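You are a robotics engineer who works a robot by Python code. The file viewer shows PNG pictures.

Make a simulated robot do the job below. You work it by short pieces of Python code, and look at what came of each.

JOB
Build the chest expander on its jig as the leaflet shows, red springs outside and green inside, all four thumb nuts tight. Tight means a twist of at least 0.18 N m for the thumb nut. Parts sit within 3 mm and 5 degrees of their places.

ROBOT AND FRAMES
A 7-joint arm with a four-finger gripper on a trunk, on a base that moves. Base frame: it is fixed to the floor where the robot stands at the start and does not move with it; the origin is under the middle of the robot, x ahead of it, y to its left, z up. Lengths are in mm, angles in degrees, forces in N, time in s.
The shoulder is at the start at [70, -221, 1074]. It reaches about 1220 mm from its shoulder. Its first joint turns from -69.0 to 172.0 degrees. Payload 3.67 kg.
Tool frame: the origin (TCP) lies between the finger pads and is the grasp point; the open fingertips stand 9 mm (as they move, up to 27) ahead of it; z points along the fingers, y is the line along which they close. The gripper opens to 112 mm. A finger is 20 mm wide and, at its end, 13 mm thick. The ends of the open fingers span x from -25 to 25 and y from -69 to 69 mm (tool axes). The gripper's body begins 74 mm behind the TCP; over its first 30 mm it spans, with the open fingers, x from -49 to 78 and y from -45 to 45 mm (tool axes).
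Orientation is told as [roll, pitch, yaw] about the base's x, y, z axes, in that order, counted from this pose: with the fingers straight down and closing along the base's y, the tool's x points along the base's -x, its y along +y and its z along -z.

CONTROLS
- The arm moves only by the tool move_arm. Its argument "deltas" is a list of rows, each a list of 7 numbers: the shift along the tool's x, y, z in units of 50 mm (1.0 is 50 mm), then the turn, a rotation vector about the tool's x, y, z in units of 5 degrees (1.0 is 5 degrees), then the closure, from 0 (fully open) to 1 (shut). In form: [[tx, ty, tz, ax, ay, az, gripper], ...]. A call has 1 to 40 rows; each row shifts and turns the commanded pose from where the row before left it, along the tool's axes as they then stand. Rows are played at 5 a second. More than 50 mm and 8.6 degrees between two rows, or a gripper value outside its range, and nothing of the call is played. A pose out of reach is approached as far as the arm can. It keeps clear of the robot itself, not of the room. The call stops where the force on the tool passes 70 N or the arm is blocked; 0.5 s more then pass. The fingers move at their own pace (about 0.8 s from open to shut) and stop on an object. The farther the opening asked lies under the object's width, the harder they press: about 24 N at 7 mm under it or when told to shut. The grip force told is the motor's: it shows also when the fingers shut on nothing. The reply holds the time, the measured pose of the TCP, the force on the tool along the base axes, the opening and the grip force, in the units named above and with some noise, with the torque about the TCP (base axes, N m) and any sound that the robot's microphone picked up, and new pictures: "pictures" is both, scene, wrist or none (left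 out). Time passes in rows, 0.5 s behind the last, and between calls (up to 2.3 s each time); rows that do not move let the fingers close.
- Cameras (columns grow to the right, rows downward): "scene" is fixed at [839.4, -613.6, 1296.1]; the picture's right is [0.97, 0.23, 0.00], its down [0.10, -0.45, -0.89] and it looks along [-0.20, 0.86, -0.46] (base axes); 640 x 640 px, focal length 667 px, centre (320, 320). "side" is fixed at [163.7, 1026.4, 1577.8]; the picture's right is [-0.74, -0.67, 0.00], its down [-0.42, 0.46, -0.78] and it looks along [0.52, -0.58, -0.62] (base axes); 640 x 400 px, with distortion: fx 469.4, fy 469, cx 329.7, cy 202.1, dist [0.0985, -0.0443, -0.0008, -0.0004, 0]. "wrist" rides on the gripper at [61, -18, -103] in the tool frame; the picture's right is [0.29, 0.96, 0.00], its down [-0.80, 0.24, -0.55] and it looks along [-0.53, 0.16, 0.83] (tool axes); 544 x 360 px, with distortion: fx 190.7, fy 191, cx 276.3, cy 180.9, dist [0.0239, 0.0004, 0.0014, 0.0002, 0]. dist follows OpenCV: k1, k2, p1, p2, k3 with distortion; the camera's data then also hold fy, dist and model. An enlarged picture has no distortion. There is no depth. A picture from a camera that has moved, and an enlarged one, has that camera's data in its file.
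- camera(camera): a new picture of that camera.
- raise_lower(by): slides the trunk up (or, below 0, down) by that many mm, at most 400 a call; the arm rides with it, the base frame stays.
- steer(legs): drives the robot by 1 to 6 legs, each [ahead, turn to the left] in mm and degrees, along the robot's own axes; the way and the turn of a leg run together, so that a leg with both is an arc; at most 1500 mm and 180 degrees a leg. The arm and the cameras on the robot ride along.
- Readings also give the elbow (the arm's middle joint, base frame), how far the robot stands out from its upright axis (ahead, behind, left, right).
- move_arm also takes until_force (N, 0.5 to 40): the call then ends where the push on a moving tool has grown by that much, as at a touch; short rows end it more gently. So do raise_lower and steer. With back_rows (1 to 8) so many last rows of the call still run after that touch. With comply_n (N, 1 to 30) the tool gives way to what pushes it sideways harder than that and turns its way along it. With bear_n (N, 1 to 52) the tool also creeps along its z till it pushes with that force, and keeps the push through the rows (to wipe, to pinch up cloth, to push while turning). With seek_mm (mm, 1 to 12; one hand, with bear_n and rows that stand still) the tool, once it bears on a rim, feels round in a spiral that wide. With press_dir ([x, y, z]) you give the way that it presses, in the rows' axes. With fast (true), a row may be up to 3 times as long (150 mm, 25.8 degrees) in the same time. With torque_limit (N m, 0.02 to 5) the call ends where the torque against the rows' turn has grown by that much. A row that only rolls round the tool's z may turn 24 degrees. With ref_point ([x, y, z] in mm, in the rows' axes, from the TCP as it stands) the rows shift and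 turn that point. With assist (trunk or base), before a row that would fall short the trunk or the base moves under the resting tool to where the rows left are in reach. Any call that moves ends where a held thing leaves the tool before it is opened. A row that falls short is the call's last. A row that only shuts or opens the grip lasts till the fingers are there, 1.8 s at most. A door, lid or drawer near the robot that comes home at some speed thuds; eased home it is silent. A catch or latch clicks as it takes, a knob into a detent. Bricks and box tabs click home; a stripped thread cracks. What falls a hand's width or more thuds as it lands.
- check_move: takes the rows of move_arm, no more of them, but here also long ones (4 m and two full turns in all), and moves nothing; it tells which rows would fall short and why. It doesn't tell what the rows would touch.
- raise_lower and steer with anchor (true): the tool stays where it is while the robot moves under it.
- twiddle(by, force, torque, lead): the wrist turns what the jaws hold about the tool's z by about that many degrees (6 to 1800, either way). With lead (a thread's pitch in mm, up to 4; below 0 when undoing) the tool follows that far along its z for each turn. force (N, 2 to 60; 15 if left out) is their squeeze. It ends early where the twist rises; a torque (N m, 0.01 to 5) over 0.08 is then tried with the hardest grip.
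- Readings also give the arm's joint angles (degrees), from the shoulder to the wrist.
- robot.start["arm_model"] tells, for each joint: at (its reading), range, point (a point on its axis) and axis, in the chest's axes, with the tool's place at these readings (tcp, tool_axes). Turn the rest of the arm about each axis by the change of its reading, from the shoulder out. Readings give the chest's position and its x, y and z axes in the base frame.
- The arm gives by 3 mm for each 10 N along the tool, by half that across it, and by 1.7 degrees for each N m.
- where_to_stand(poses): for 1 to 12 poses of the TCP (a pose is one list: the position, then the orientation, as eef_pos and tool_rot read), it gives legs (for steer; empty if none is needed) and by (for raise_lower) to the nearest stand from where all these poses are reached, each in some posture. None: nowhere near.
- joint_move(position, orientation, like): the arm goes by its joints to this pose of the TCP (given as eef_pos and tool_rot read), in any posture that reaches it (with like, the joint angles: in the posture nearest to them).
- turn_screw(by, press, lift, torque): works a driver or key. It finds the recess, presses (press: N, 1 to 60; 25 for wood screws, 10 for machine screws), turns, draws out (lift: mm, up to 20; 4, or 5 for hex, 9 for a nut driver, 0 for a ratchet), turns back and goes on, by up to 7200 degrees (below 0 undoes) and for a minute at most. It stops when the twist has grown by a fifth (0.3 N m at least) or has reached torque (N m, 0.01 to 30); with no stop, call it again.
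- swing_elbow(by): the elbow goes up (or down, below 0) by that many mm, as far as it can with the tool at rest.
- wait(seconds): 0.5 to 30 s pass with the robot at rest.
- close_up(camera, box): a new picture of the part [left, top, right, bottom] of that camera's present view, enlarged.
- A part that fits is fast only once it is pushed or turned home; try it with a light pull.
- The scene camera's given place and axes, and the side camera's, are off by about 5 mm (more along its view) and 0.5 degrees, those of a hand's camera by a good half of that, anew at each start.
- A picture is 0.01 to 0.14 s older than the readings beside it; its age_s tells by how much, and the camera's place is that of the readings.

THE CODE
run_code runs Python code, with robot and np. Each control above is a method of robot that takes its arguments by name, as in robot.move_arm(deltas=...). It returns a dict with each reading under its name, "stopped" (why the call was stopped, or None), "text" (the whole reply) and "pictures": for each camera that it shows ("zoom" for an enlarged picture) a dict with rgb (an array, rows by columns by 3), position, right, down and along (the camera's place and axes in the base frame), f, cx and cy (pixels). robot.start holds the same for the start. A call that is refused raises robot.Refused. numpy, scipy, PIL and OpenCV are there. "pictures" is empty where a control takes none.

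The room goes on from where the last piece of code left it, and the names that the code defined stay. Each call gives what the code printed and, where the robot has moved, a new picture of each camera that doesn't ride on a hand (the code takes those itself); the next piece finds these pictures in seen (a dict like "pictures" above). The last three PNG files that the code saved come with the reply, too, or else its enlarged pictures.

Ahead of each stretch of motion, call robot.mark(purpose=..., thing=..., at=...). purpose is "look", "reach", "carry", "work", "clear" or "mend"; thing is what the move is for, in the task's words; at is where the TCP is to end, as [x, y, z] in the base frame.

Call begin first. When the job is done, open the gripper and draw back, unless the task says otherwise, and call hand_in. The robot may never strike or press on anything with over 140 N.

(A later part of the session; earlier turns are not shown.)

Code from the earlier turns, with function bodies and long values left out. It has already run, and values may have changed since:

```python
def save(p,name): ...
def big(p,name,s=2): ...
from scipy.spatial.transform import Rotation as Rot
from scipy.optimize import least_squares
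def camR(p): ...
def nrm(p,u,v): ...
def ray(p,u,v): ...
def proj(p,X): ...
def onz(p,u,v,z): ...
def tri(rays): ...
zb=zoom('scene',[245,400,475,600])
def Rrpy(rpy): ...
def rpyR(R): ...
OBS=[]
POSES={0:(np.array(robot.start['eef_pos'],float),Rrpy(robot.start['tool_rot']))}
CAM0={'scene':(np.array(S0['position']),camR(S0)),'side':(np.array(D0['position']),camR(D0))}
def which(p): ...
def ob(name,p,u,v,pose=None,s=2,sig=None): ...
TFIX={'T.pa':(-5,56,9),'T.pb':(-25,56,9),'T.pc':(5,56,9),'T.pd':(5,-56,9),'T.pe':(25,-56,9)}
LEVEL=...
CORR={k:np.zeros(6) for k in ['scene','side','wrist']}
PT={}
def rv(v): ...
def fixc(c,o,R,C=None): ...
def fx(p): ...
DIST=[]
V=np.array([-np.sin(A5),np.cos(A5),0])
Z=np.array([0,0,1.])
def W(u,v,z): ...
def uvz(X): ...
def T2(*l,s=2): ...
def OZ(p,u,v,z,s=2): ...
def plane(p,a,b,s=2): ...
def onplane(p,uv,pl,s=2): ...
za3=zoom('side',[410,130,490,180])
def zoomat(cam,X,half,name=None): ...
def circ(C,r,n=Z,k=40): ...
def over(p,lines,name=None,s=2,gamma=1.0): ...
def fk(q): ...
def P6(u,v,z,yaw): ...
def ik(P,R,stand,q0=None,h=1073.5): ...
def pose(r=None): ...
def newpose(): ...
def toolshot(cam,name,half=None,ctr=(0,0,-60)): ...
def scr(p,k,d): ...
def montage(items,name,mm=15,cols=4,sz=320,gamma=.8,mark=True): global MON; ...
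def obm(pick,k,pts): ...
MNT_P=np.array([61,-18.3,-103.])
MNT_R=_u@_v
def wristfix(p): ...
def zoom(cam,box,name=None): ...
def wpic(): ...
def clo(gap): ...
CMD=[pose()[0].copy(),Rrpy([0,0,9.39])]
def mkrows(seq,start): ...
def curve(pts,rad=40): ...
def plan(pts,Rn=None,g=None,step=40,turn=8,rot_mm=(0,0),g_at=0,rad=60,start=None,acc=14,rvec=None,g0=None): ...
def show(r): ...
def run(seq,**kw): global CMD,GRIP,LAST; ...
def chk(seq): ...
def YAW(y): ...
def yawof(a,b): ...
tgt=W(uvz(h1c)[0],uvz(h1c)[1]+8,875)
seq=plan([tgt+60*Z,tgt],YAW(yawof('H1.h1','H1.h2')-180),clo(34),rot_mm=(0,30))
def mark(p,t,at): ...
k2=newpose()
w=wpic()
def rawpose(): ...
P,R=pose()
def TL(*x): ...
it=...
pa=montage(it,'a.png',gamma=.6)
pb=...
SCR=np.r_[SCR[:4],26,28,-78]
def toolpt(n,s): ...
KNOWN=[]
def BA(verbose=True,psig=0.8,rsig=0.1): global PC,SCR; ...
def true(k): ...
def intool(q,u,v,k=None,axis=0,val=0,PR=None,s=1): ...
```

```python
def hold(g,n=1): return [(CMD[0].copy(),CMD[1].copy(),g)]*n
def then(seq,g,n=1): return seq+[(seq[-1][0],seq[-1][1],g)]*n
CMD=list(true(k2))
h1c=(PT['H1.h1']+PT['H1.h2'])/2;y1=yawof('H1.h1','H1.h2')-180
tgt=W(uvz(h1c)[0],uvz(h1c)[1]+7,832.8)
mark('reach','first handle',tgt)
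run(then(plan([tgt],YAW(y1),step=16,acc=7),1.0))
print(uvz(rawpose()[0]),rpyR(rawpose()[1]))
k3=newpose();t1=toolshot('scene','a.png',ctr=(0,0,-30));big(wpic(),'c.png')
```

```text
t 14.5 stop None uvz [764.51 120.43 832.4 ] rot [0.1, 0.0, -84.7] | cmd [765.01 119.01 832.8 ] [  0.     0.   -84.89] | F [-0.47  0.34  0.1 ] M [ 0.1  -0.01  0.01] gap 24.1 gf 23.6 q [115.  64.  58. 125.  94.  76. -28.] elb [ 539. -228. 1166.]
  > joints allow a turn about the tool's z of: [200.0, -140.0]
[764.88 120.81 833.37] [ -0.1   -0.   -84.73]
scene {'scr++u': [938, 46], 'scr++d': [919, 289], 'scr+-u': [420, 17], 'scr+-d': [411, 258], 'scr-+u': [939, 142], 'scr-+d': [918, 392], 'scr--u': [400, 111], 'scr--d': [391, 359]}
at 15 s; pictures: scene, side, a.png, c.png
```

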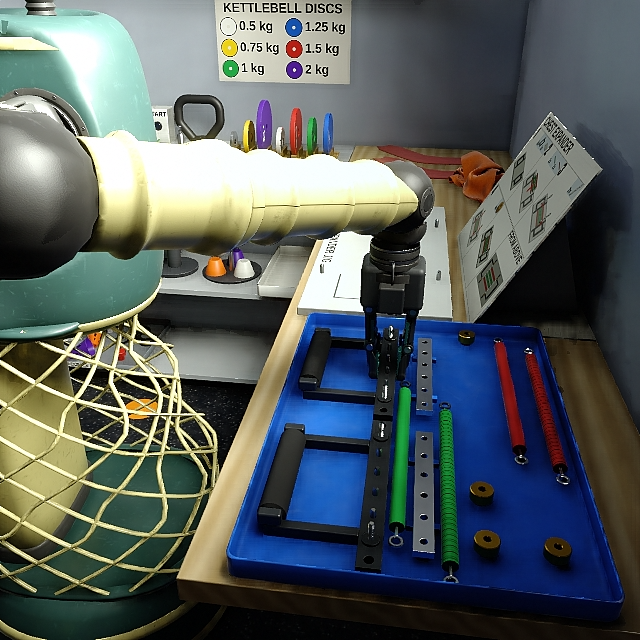

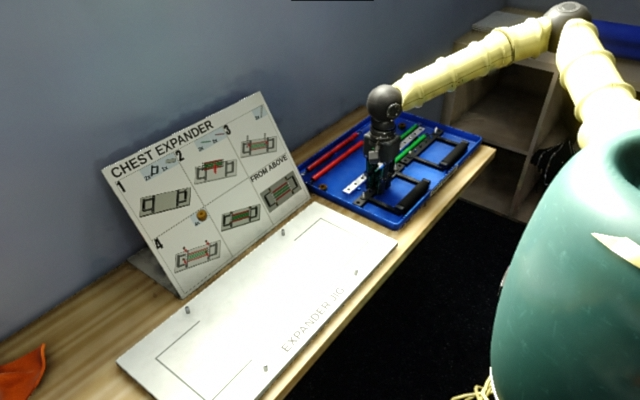

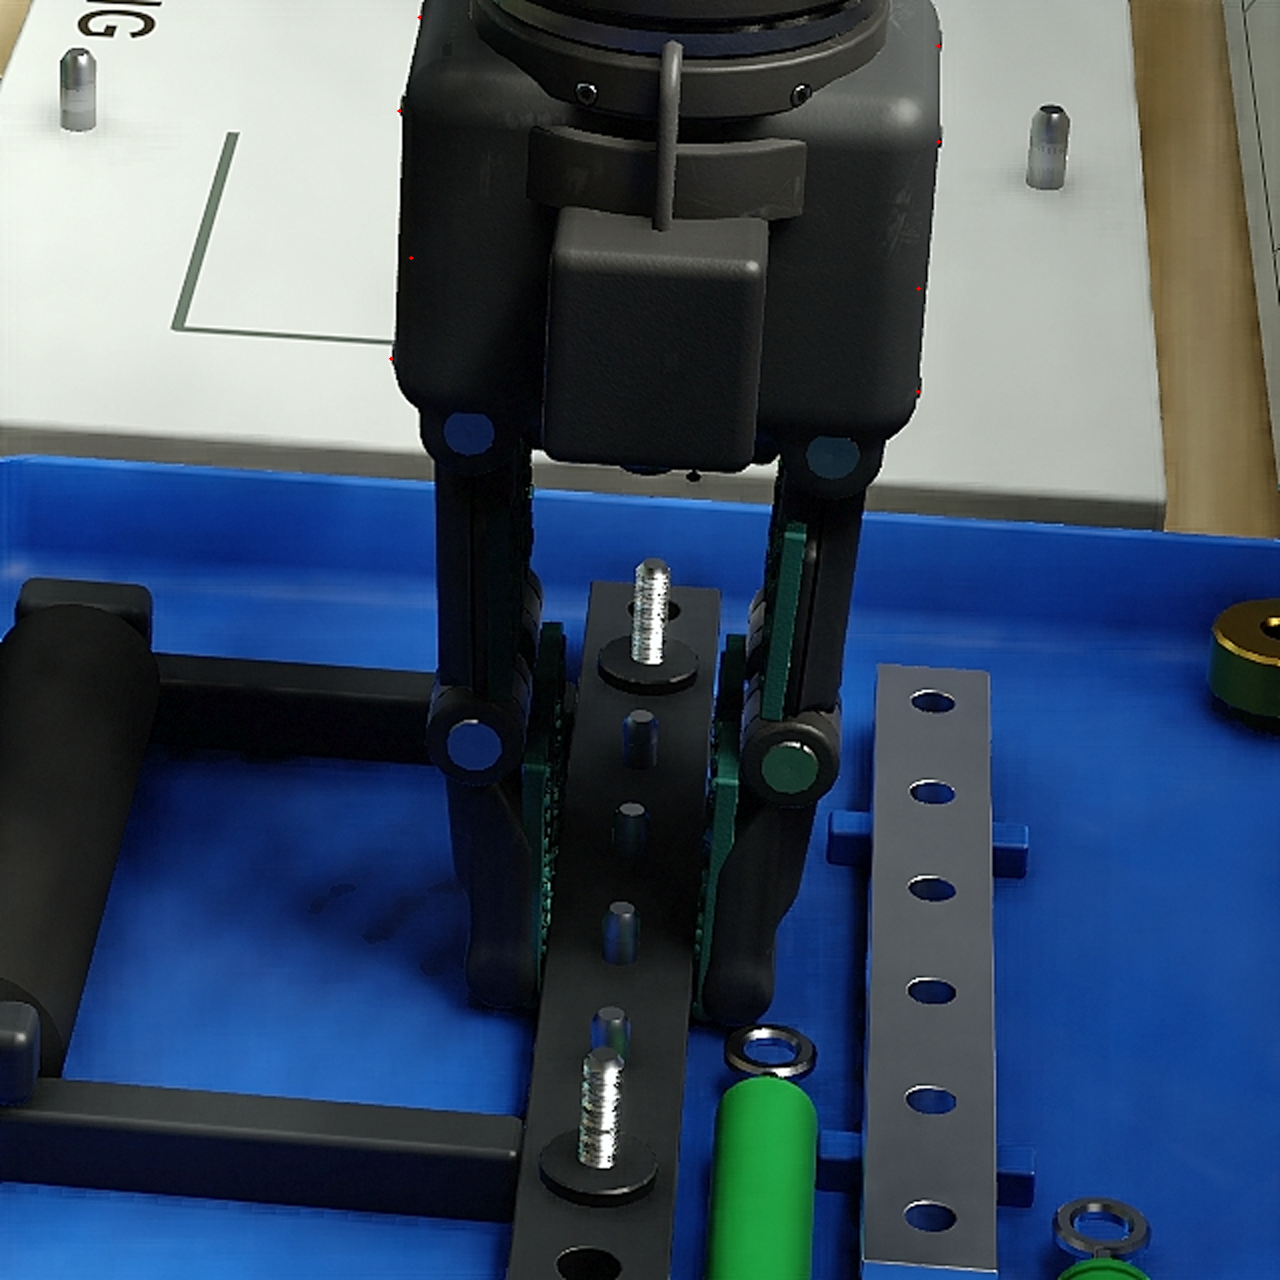

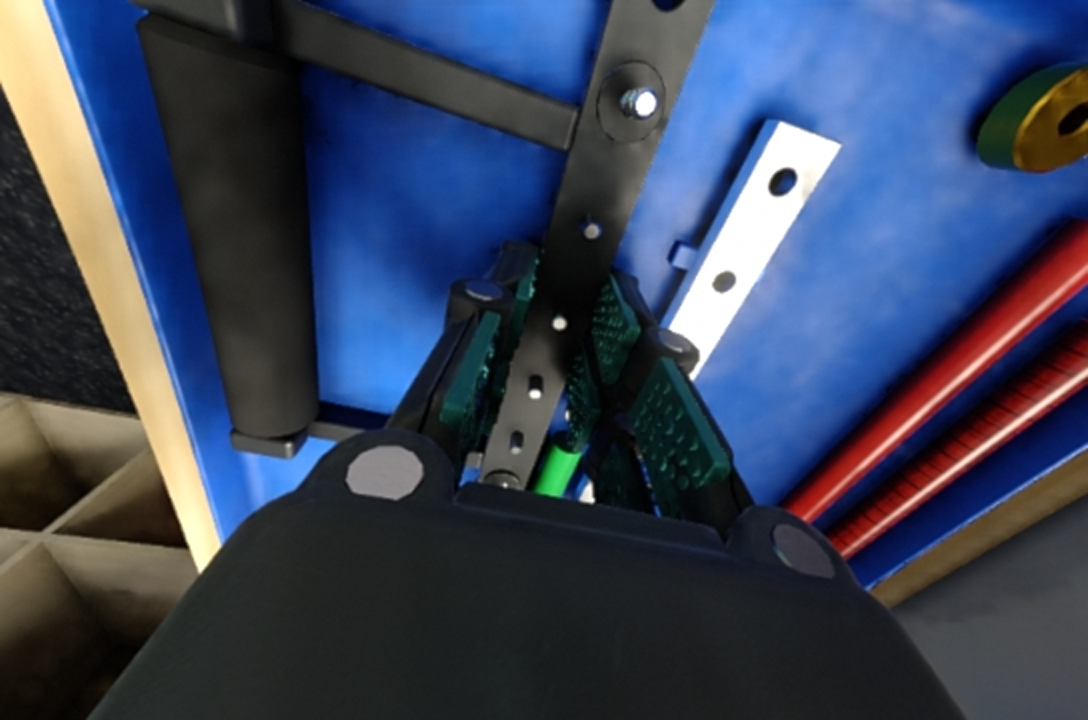

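```python
def toolitems():
    P,R=pose();it=[]
    for cam in ('scene','side'):
        d=R.T@(CAM0[cam][0]-P);d/=np.linalg.norm(d);sx='+' if d[0]>0 else '-';sy='+' if d[1]>0 else '-'
        ns=[f'T.piv{sx}-',f'T.piv{sx}+'] if abs(d[0])>abs(d[1])*1.8 else [f'T.scr+{sy}d',f'T.scr-{sy}u']
        it+=[(n,cam,P+R@toolpt(n,SCR)) for n in ns]
    return it
p3=montage(toolitems()+[(n,'wrist',PT[n]) for n in ['B1.6','B1.5']],'a.png',mm=10,gamma=.6)
def est():
    (P,R),(P2,R2)=pose(),rawpose();return (P+P2)/2,Rot.from_matrix([R,R2]).mean().as_matrix()
P,R=est();CMD=[P,R]
off=R.T@(h1c-P);print(off);off[1]=0
jl=(PT['pinLN top']+PT['pinLF top'])/2;yj=yawof('pinLN top','pinLF top');print(uvz(jl),yj)
Rn=YAW(yj-180);tgt=jl+(14+9)*Z-Rn@off
seq=plan([P+85*Z,tgt+50*Z,tgt],Rn,rot_mm=(60,40),rad=45,acc=10);chk(seq)
mark('carry','first handle',tgt);run(seq)
print(uvz(rawpose()[0]),rpyR(rawpose()[1]))
k4=newpose();P,R=est();hc=P+R@off
hp={'s far':hc+R@[80.1,0,-22.1],'s near':hc+R@[-80.1,0,-22.1],'h far':hc+R@[104.2,0,0],'h near':hc+R@[-104.2,0,0]}
p4=montage(toolitems()+[(n,c,X) for c in ('scene','side') for n,X in hp.items()],'b.png',mm=10,gamma=.6)
zz=zoomat('side',hc+30*V,110,'c.png')
```

```text
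[-8.61  0.27 16.05]
[732.77 702.97 833.11] 5.107464563626752
21 rows: every row is in reach
t 19.2 stop None uvz [741.93 704.52 872.2 ] rot [0.1, 0.1, -175.0] | cmd [741.38 702.98 872.17] [   0.      0.   -174.89] | F [-0.65 -0.55 -0.2 ] M [-0.09 -0.    0.  ] gap 24.1 gf 23.9 q [114.  -4.  66.  92. 116.  66.  90.] elb [ 682.  324. 1273.]
  > joints allow a turn about the tool's z of: [100.0, -260.0]
[743.76 704.64 872.35] [   0.13    0.08 -174.95]
at 19 s; pictures: scene, side, a.png, b.png, c.png
```

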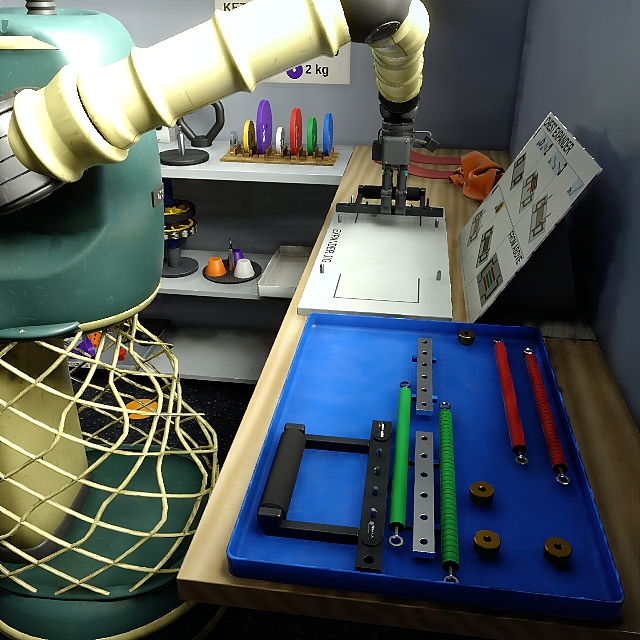

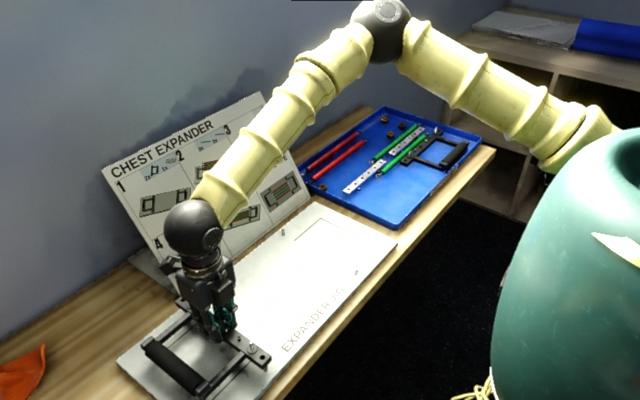

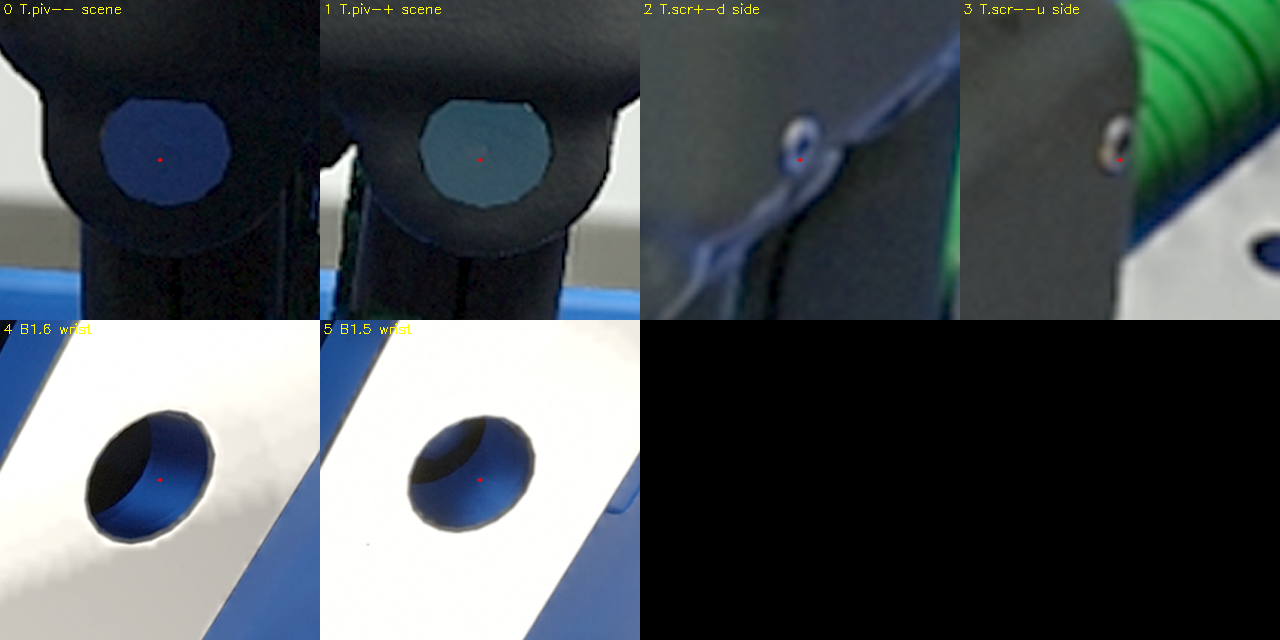

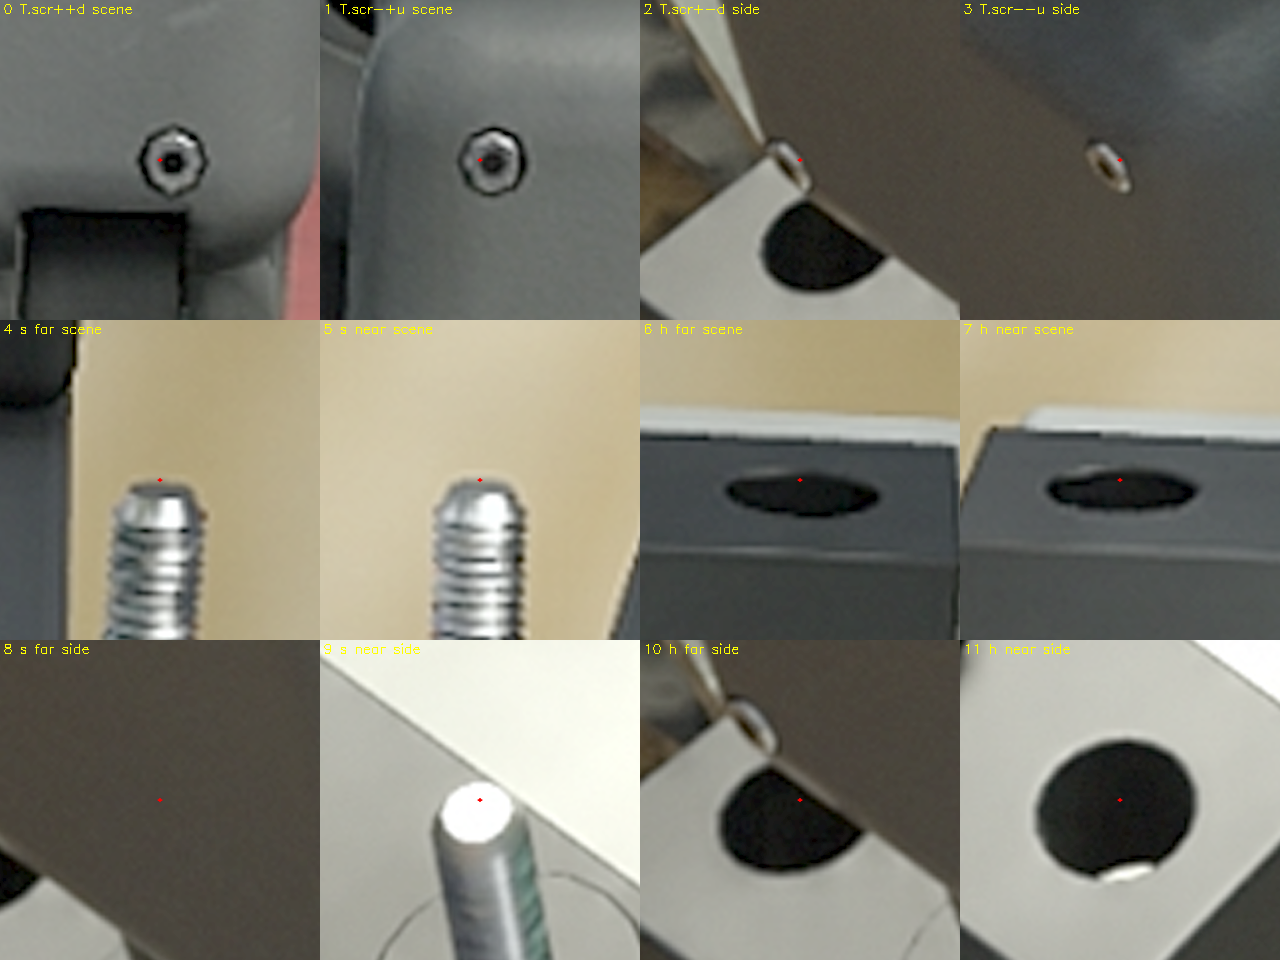

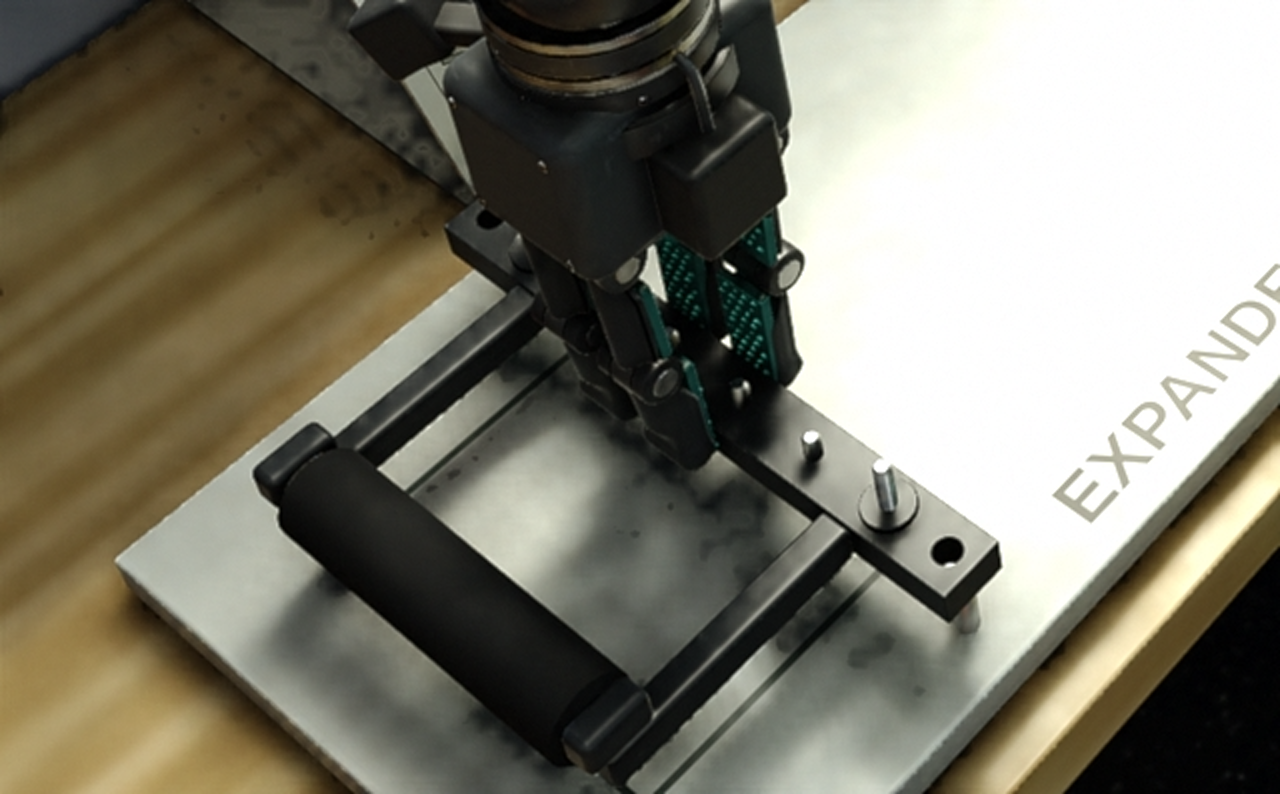

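```python
obm(p3,k3,[(166,148),(486,149),(801,145),(1117,144),(150,477),(472,474)])
obm(p4,k4,[(173,161),(493,162),(788,166),(1109,166)])
BA(psig=.6)
def TR(pick,*xy):
    X,e=tri([ray(fx(q),u,v) for q,u,v in [pick(*a) for a in xy]]);print('  tri',uvz(X),e);return X
hn=TR(p4,(1122,490),(1116,811));hf=TR(p4,(802,493),(795,815));sn=TR(p4,(480,486),(477,812))
print(uvz(PT['pinLN top']),uvz(PT['pinLF top']),uvz(PT['oLN in']),uvz(true(k4)[0]),rpyR(true(k4)[1]))
```

```text
{'scene': array([ 0.49, -2.62,  5.3 , -0.08,  0.07, -0.25]), 'side': array([-1.33,  0.55,  5.19, -0.32, -0.13, -0.03]), 'wrist': array([ 0.41, -1.49, -6.84, -0.07, -0.3 ,  0.3 ])} [  18.99   40.8  -129.15  -87.13   26.28   28.07  -77.92] rms 0.3143712360036469
{0: array([-0.5 , -0.46,  0.55,  0.01, -0.02, -0.04]), 1: array([ 0.06, -0.41, -0.2 ,  0.09, -0.02,  0.04]), 2: array([-0.01,  0.62, -0.8 , -0.03,  0.11, -0.06]), 3: array([ 0.02, -0.06,  0.79,  0.01,  0.02,  0.02]), 4: array([ 0.38,  0.27, -0.32, -0.03,  0.01,  0.04])}
[]
[208.28, 160.15, 280.32]
  tri [629.98 704.65 855.26] [0.01, 0.01]
  tri [838.36 704.86 855.33] [0.02, 0.02]
  tri [653.87 704.81 877.6 ] [0.03, 0.03]
[628.42 702.54 833.1 ] [836.7  702.91 833.1 ] [662.15 702.66 816.4 ] [742.3  704.79 871.88] [   0.13    0.09 -174.96]
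at 19 s; pictures: none, as the robot has not moved
```

```python
CMD=list(true(k4));P,R=CMD
d=(PT['pinLN top']+PT['pinLF top'])/2-(hn+hf)/2;d[2]=0
tgt=P+d-25.5*Z
mark('carry','first handle',tgt)
run(plan([P+d-4*Z,tgt],YAW(-174.92),step=5,acc=4,rad=3),until_force=5)
print(uvz(rawpose()[0]))
zz=zoomat('side',jl+30*V,100,'c.png');zz=zoomat('scene',jl,65,'a.png')
```

```text
t 20.6 stop stopped in row 5: the force on the tool changed by as much as was asked; the commanded pose now lies on the row's line, as far along as the tool got uvz [742.49 701.76 861.9 ] rot [0.0, 0.0, -174.8] | cmd [740.69 702.76 846.38] [   0.      0.   -174.92] | F [-0.83 -0.33 -0.1 ] M [-0.12 -0.2  -0.01] gap 24.1 gf 23.6 q [114.  -4.  66.  93. 115.  65.  90.] elb [ 682.  321. 1271.]
  > joints allow a turn about the tool's z of: [100.0, -260.0]
  > stopped in row 5: the force on the tool changed by as much as was asked; the commanded pose now lies on the row's line, as far along as the tool got
[741.84 701.91 861.4 ]
at 21 s; pictures: scene, side, c.png, a.png
```

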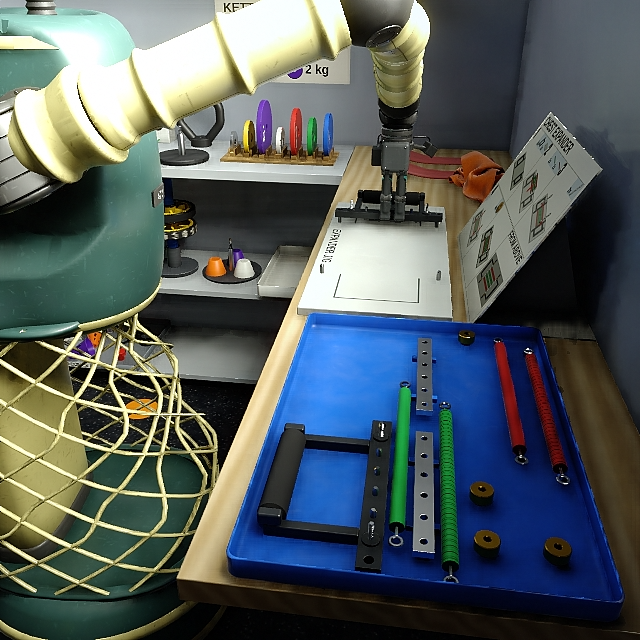

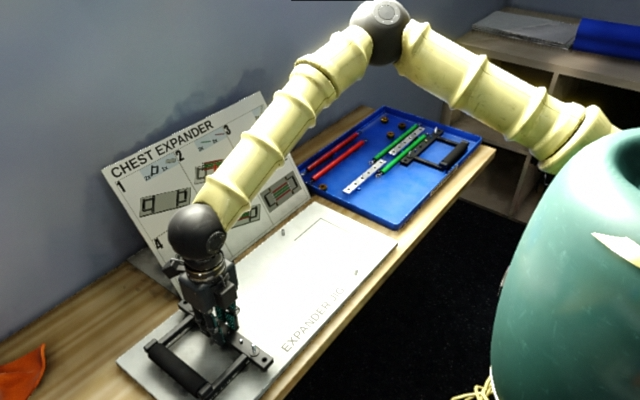

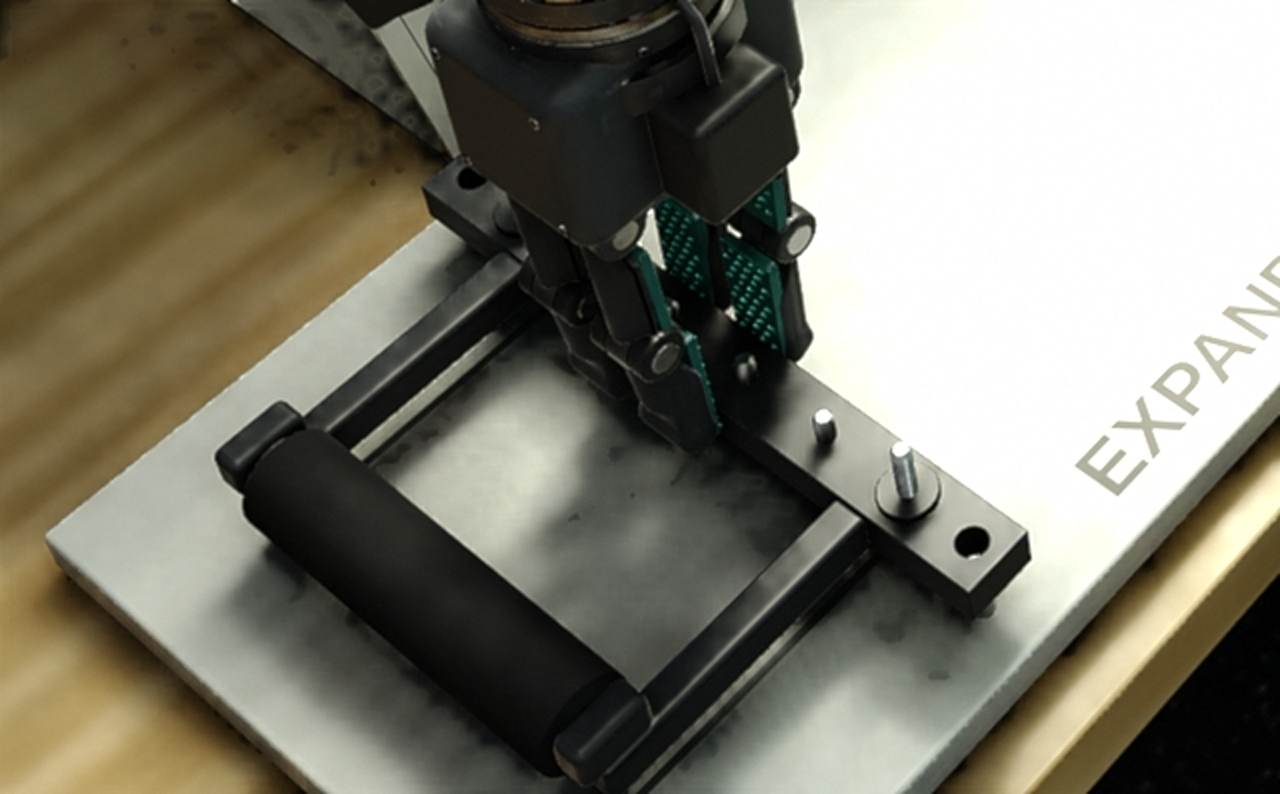

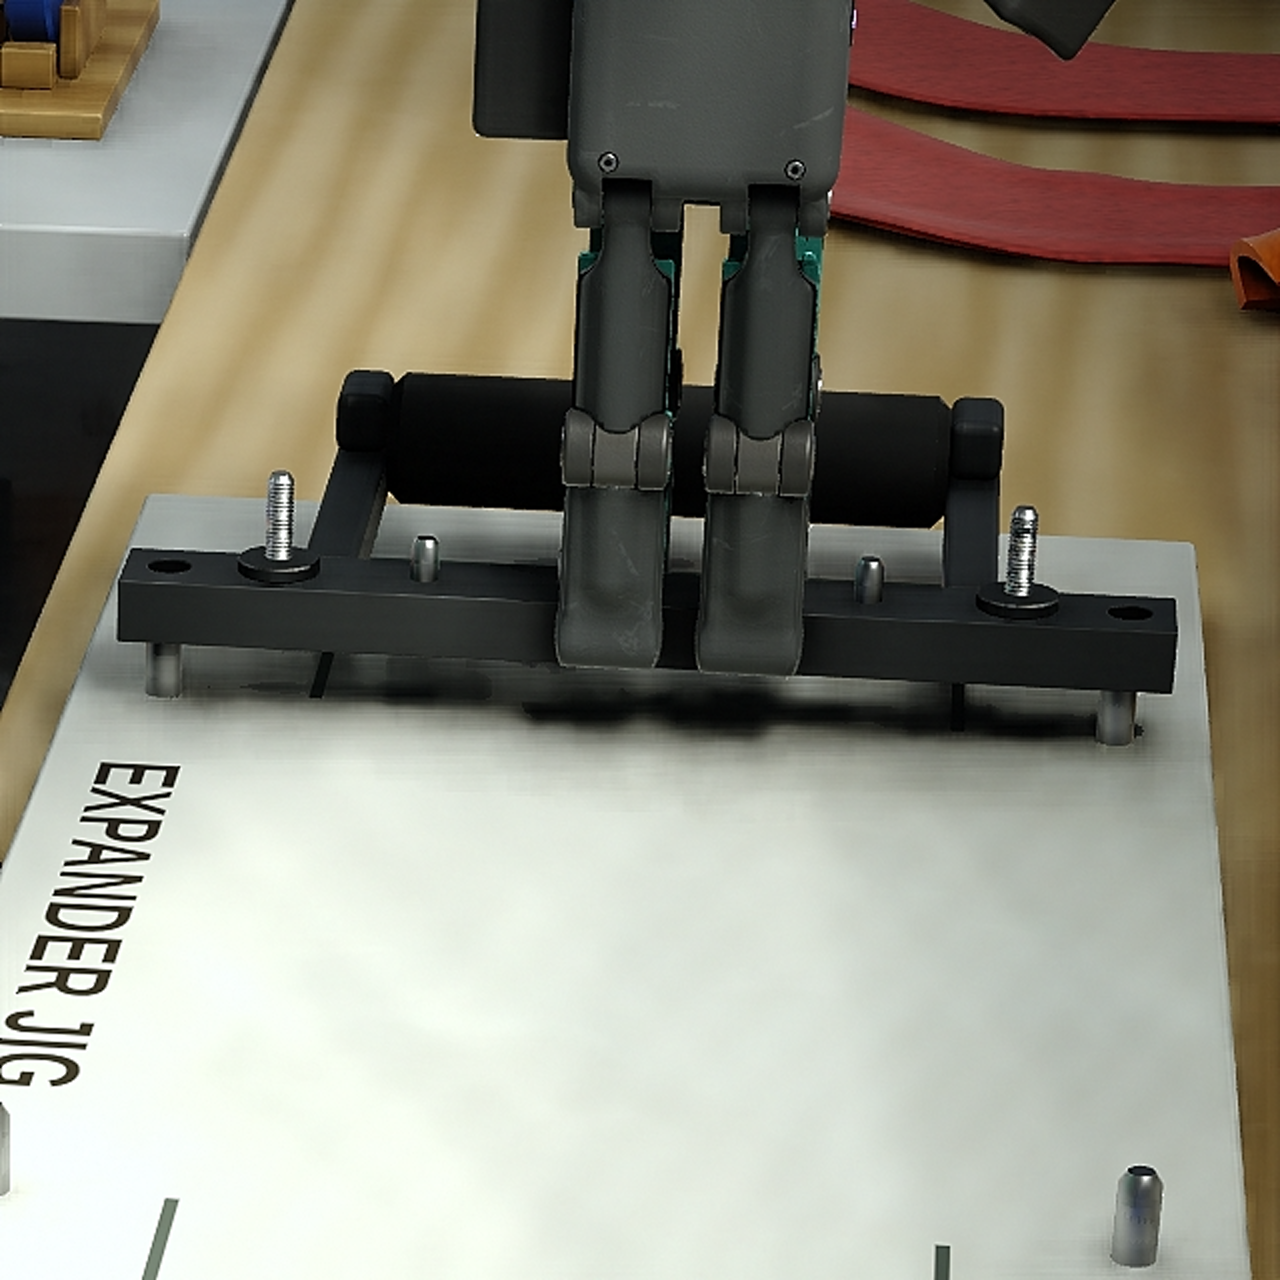

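```python
hp={'n':PT['pinLN top']+11.7*Z,'f':PT['pinLF top']+11.7*Z}
p4=montage([(n,c,X,[circ(X,5)]) for c in ('scene','side') for n,X in hp.items()],'b.png',mm=10,gamma=.6)
```

```text
at 21 s; pictures: b.png
```

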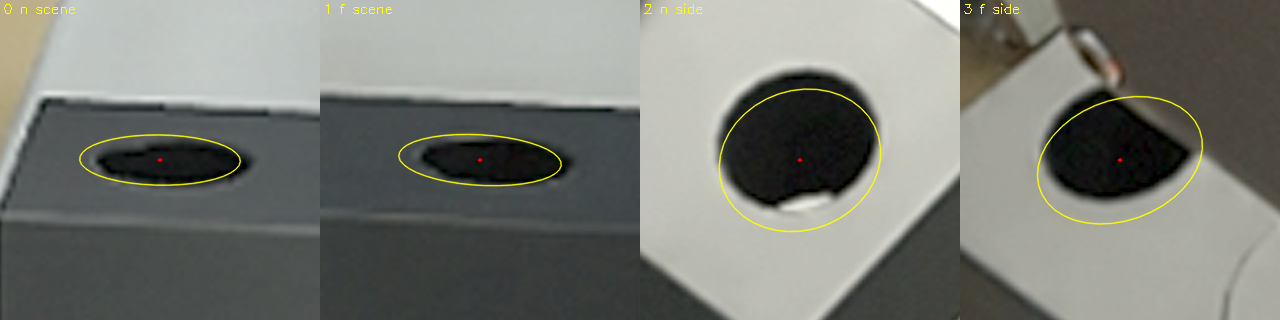

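```python
hn=TR(p4,(174,162),(798,140));hf=TR(p4,(496,161),(1121,136))
CMD=list(est());P,R=CMD
d=(PT['pinLN top']+PT['pinLF top'])/2-(hn+hf)/2;d[2]=0;print(uvz(d))
tgt=P+d-((hn[2]+hf[2])/2-830.0)*Z
run([(P+d,R,1.)]+plan([tgt],start=(P+d,R),step=5,acc=3),until_force=8)
print(uvz(rawpose()[0]))
zz=zoomat('side',jl+30*V,100,'c.png');zz=zoomat('scene',jl,65,'a.png')
```

```text
tri [629.39 701.67 845.  ] [0.0, 0.0]
  tri [837.71 701.81 845.2 ] [0.09, 0.09]
[-0.99  0.98  0.  ]
t 22.0 stop None uvz [740.12 702.27 847.  ] rot [-0.1, 0.0, -174.9] | cmd [741.17 702.82 846.55] [  -0.04    0.03 -174.9 ] | F [ 0.06 -0.41 -0.8 ] M [-0.14  0.02  0.03] gap 24.1 gf 23.5 q [113.  -4.  65.  93. 114.  64.  90.] elb [ 682.  323. 1261.]
  > joints allow a turn about the tool's z of: [100.0, -260.0]
[740.11 702.59 846.58]
at 22 s; pictures: scene, side, c.png, a.png
```

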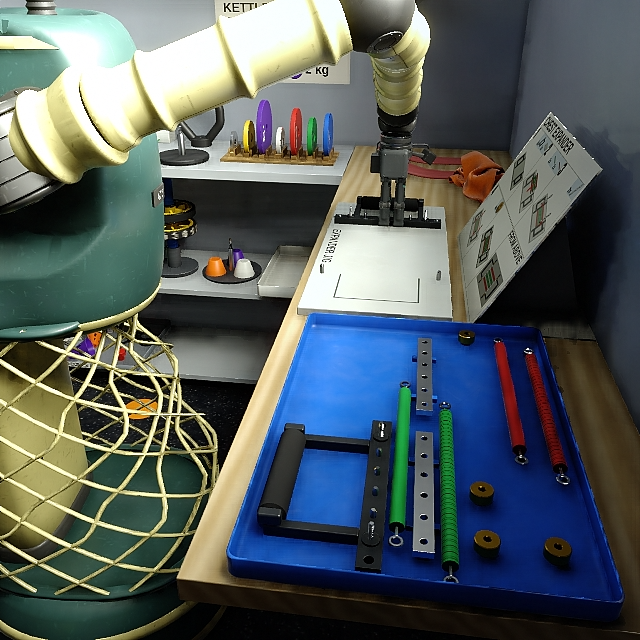

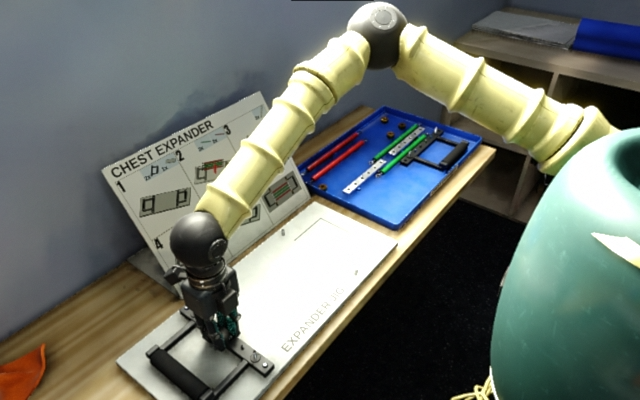

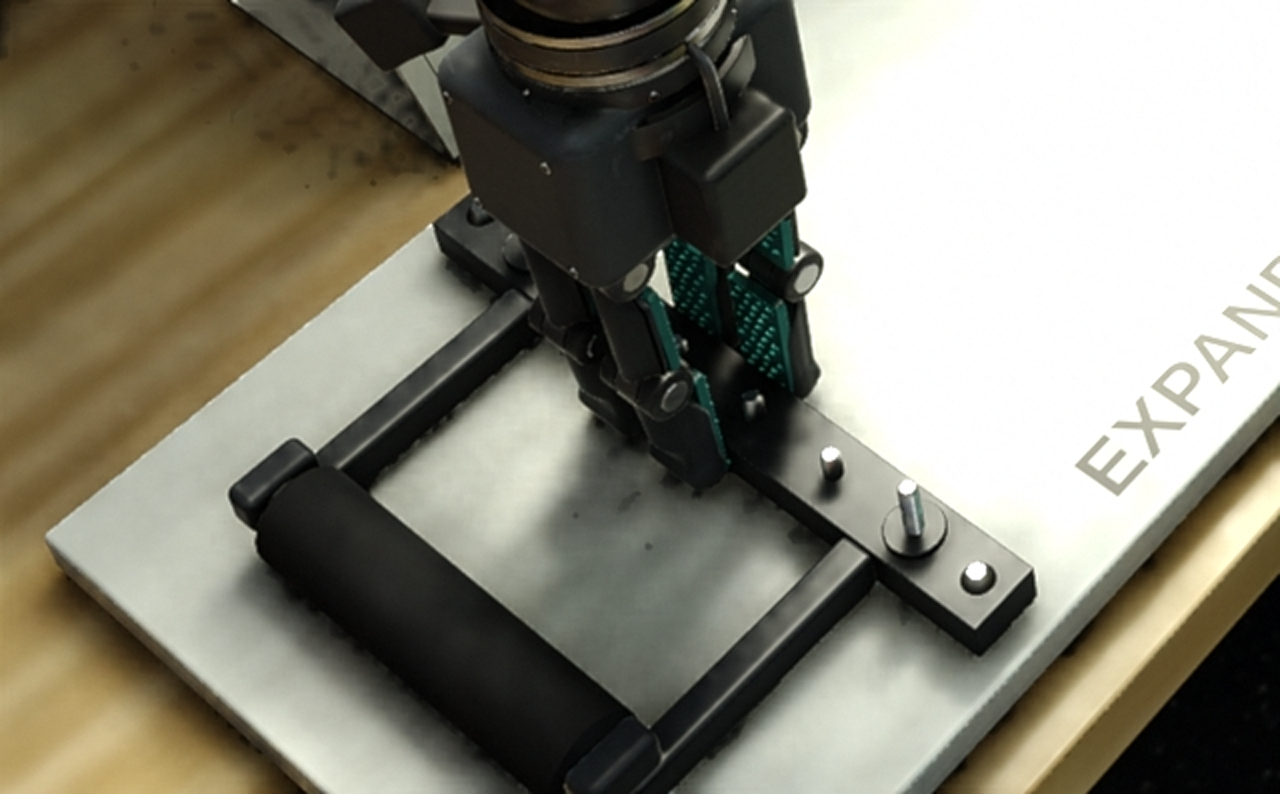

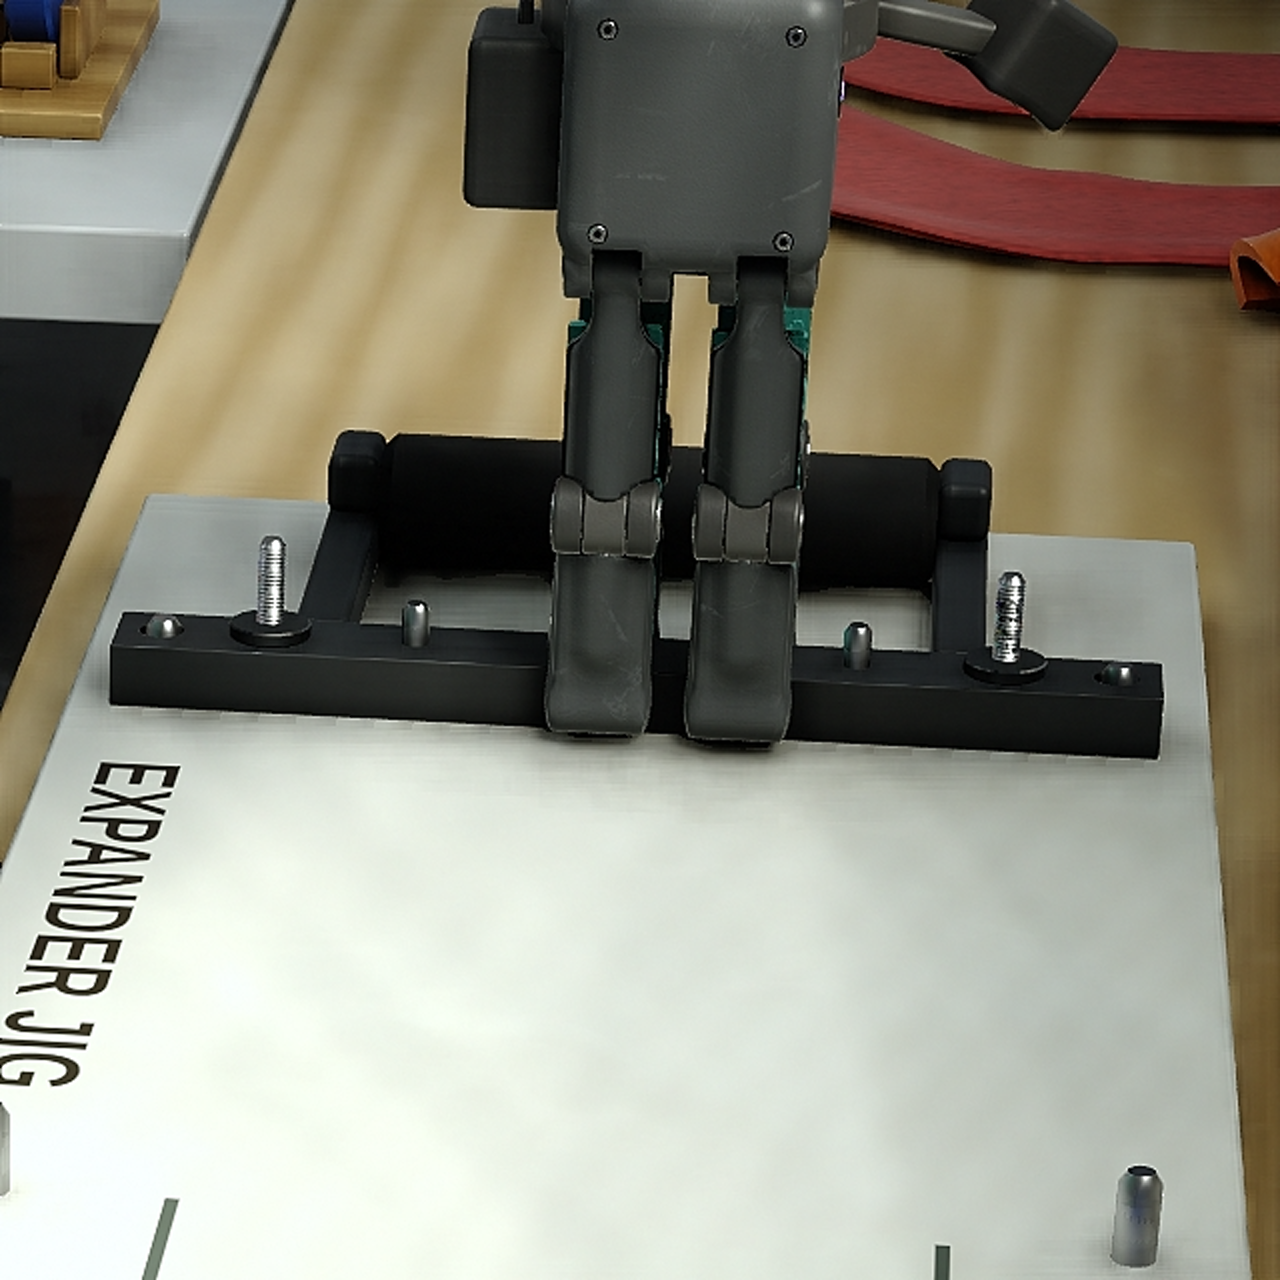

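```python
h2c=(PT['H2.h1']+PT['H2.h2'])/2;y2=yawof('H2.h1','H2.h2');ZC=h2c[2];print(uvz(h2c),y2)
print('arm edges',OZ(zb,500,286,ZC),OZ(zb,500,319,ZC),OZ(za3,280,476,ZC),OZ(za3,270,512,ZC))
CMD=list(est());P,R=CMD
g2=h2c+rv([0,0,y2-90])@np.array([-49,65,0])+(26.3-11.5)*Z;print(uvz(g2))
mark('clear','first handle',P+60*Z)
run(hold(clo(34)))
mark('reach','second handle',g2)
seq=plan([P+80*Z,g2+90*Z,g2+22*Z],YAW(y2-270),clo(34),rot_mm=(60,40),rad=50,acc=12);chk(seq)
run(seq)
print(uvz(rawpose()[0]),rpyR(rawpose()[1]))
k5=newpose();p5=montage(toolitems()+[(n,'wrist',PT[n]) for n in ['H2.s2','H2.p4','H2.p2','B1.1']],'b.png',mm=10,gamma=.6);big(wpic(),'c.png');zoomat('side',g2,50,'a.png');
```

```text
[ 765.2  -128.27  816.79] 95.09263598811913
arm edges [711.68 -53.5  816.79] [713.06 -64.53 816.79] [716.92 -62.63 816.79] [712.83 -51.16 816.79]
[716.09 -63.35 831.59]
t 22.5 stop None uvz [740.32 702.25 846.8 ] rot [-0.1, 0.0, -174.9] | cmd [740.12 702.43 846.79] [  -0.15   -0.02 -174.91] | F [-0.57  0.35  0.2 ] M [-0.03 -0.02  0.01] gap 33.5 gf 0.0 q [113.  -4.  65.  93. 114.  64.  90.] elb [ 682.  323. 1261.]
  > mean force: [-0.01, -0.09, -0.77]
  > joints allow a turn about the tool's z of: [100.0, -260.0]
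25 rows: every row is in reach
t 28.6 stop None uvz [714.27 -63.69 856.1 ] rot [0.1, -0.1, -174.8] | cmd [716.09 -63.35 853.59] [   0.      0.   -174.91] | F [0.53 0.35 0.2 ] M [-0.04  0.02  0.01] gap 33.5 gf 0.0 q [139.  87.  40. 125.  91.  88.  42.] elb [ 364. -330. 1096.]
  > joints allow a turn about the tool's z of: [130.0, -210.0]
[714.54 -63.15 854.48] [   0.04   -0.16 -174.81]
at 29 s; pictures: scene, side, b.png, c.png, a.png
```

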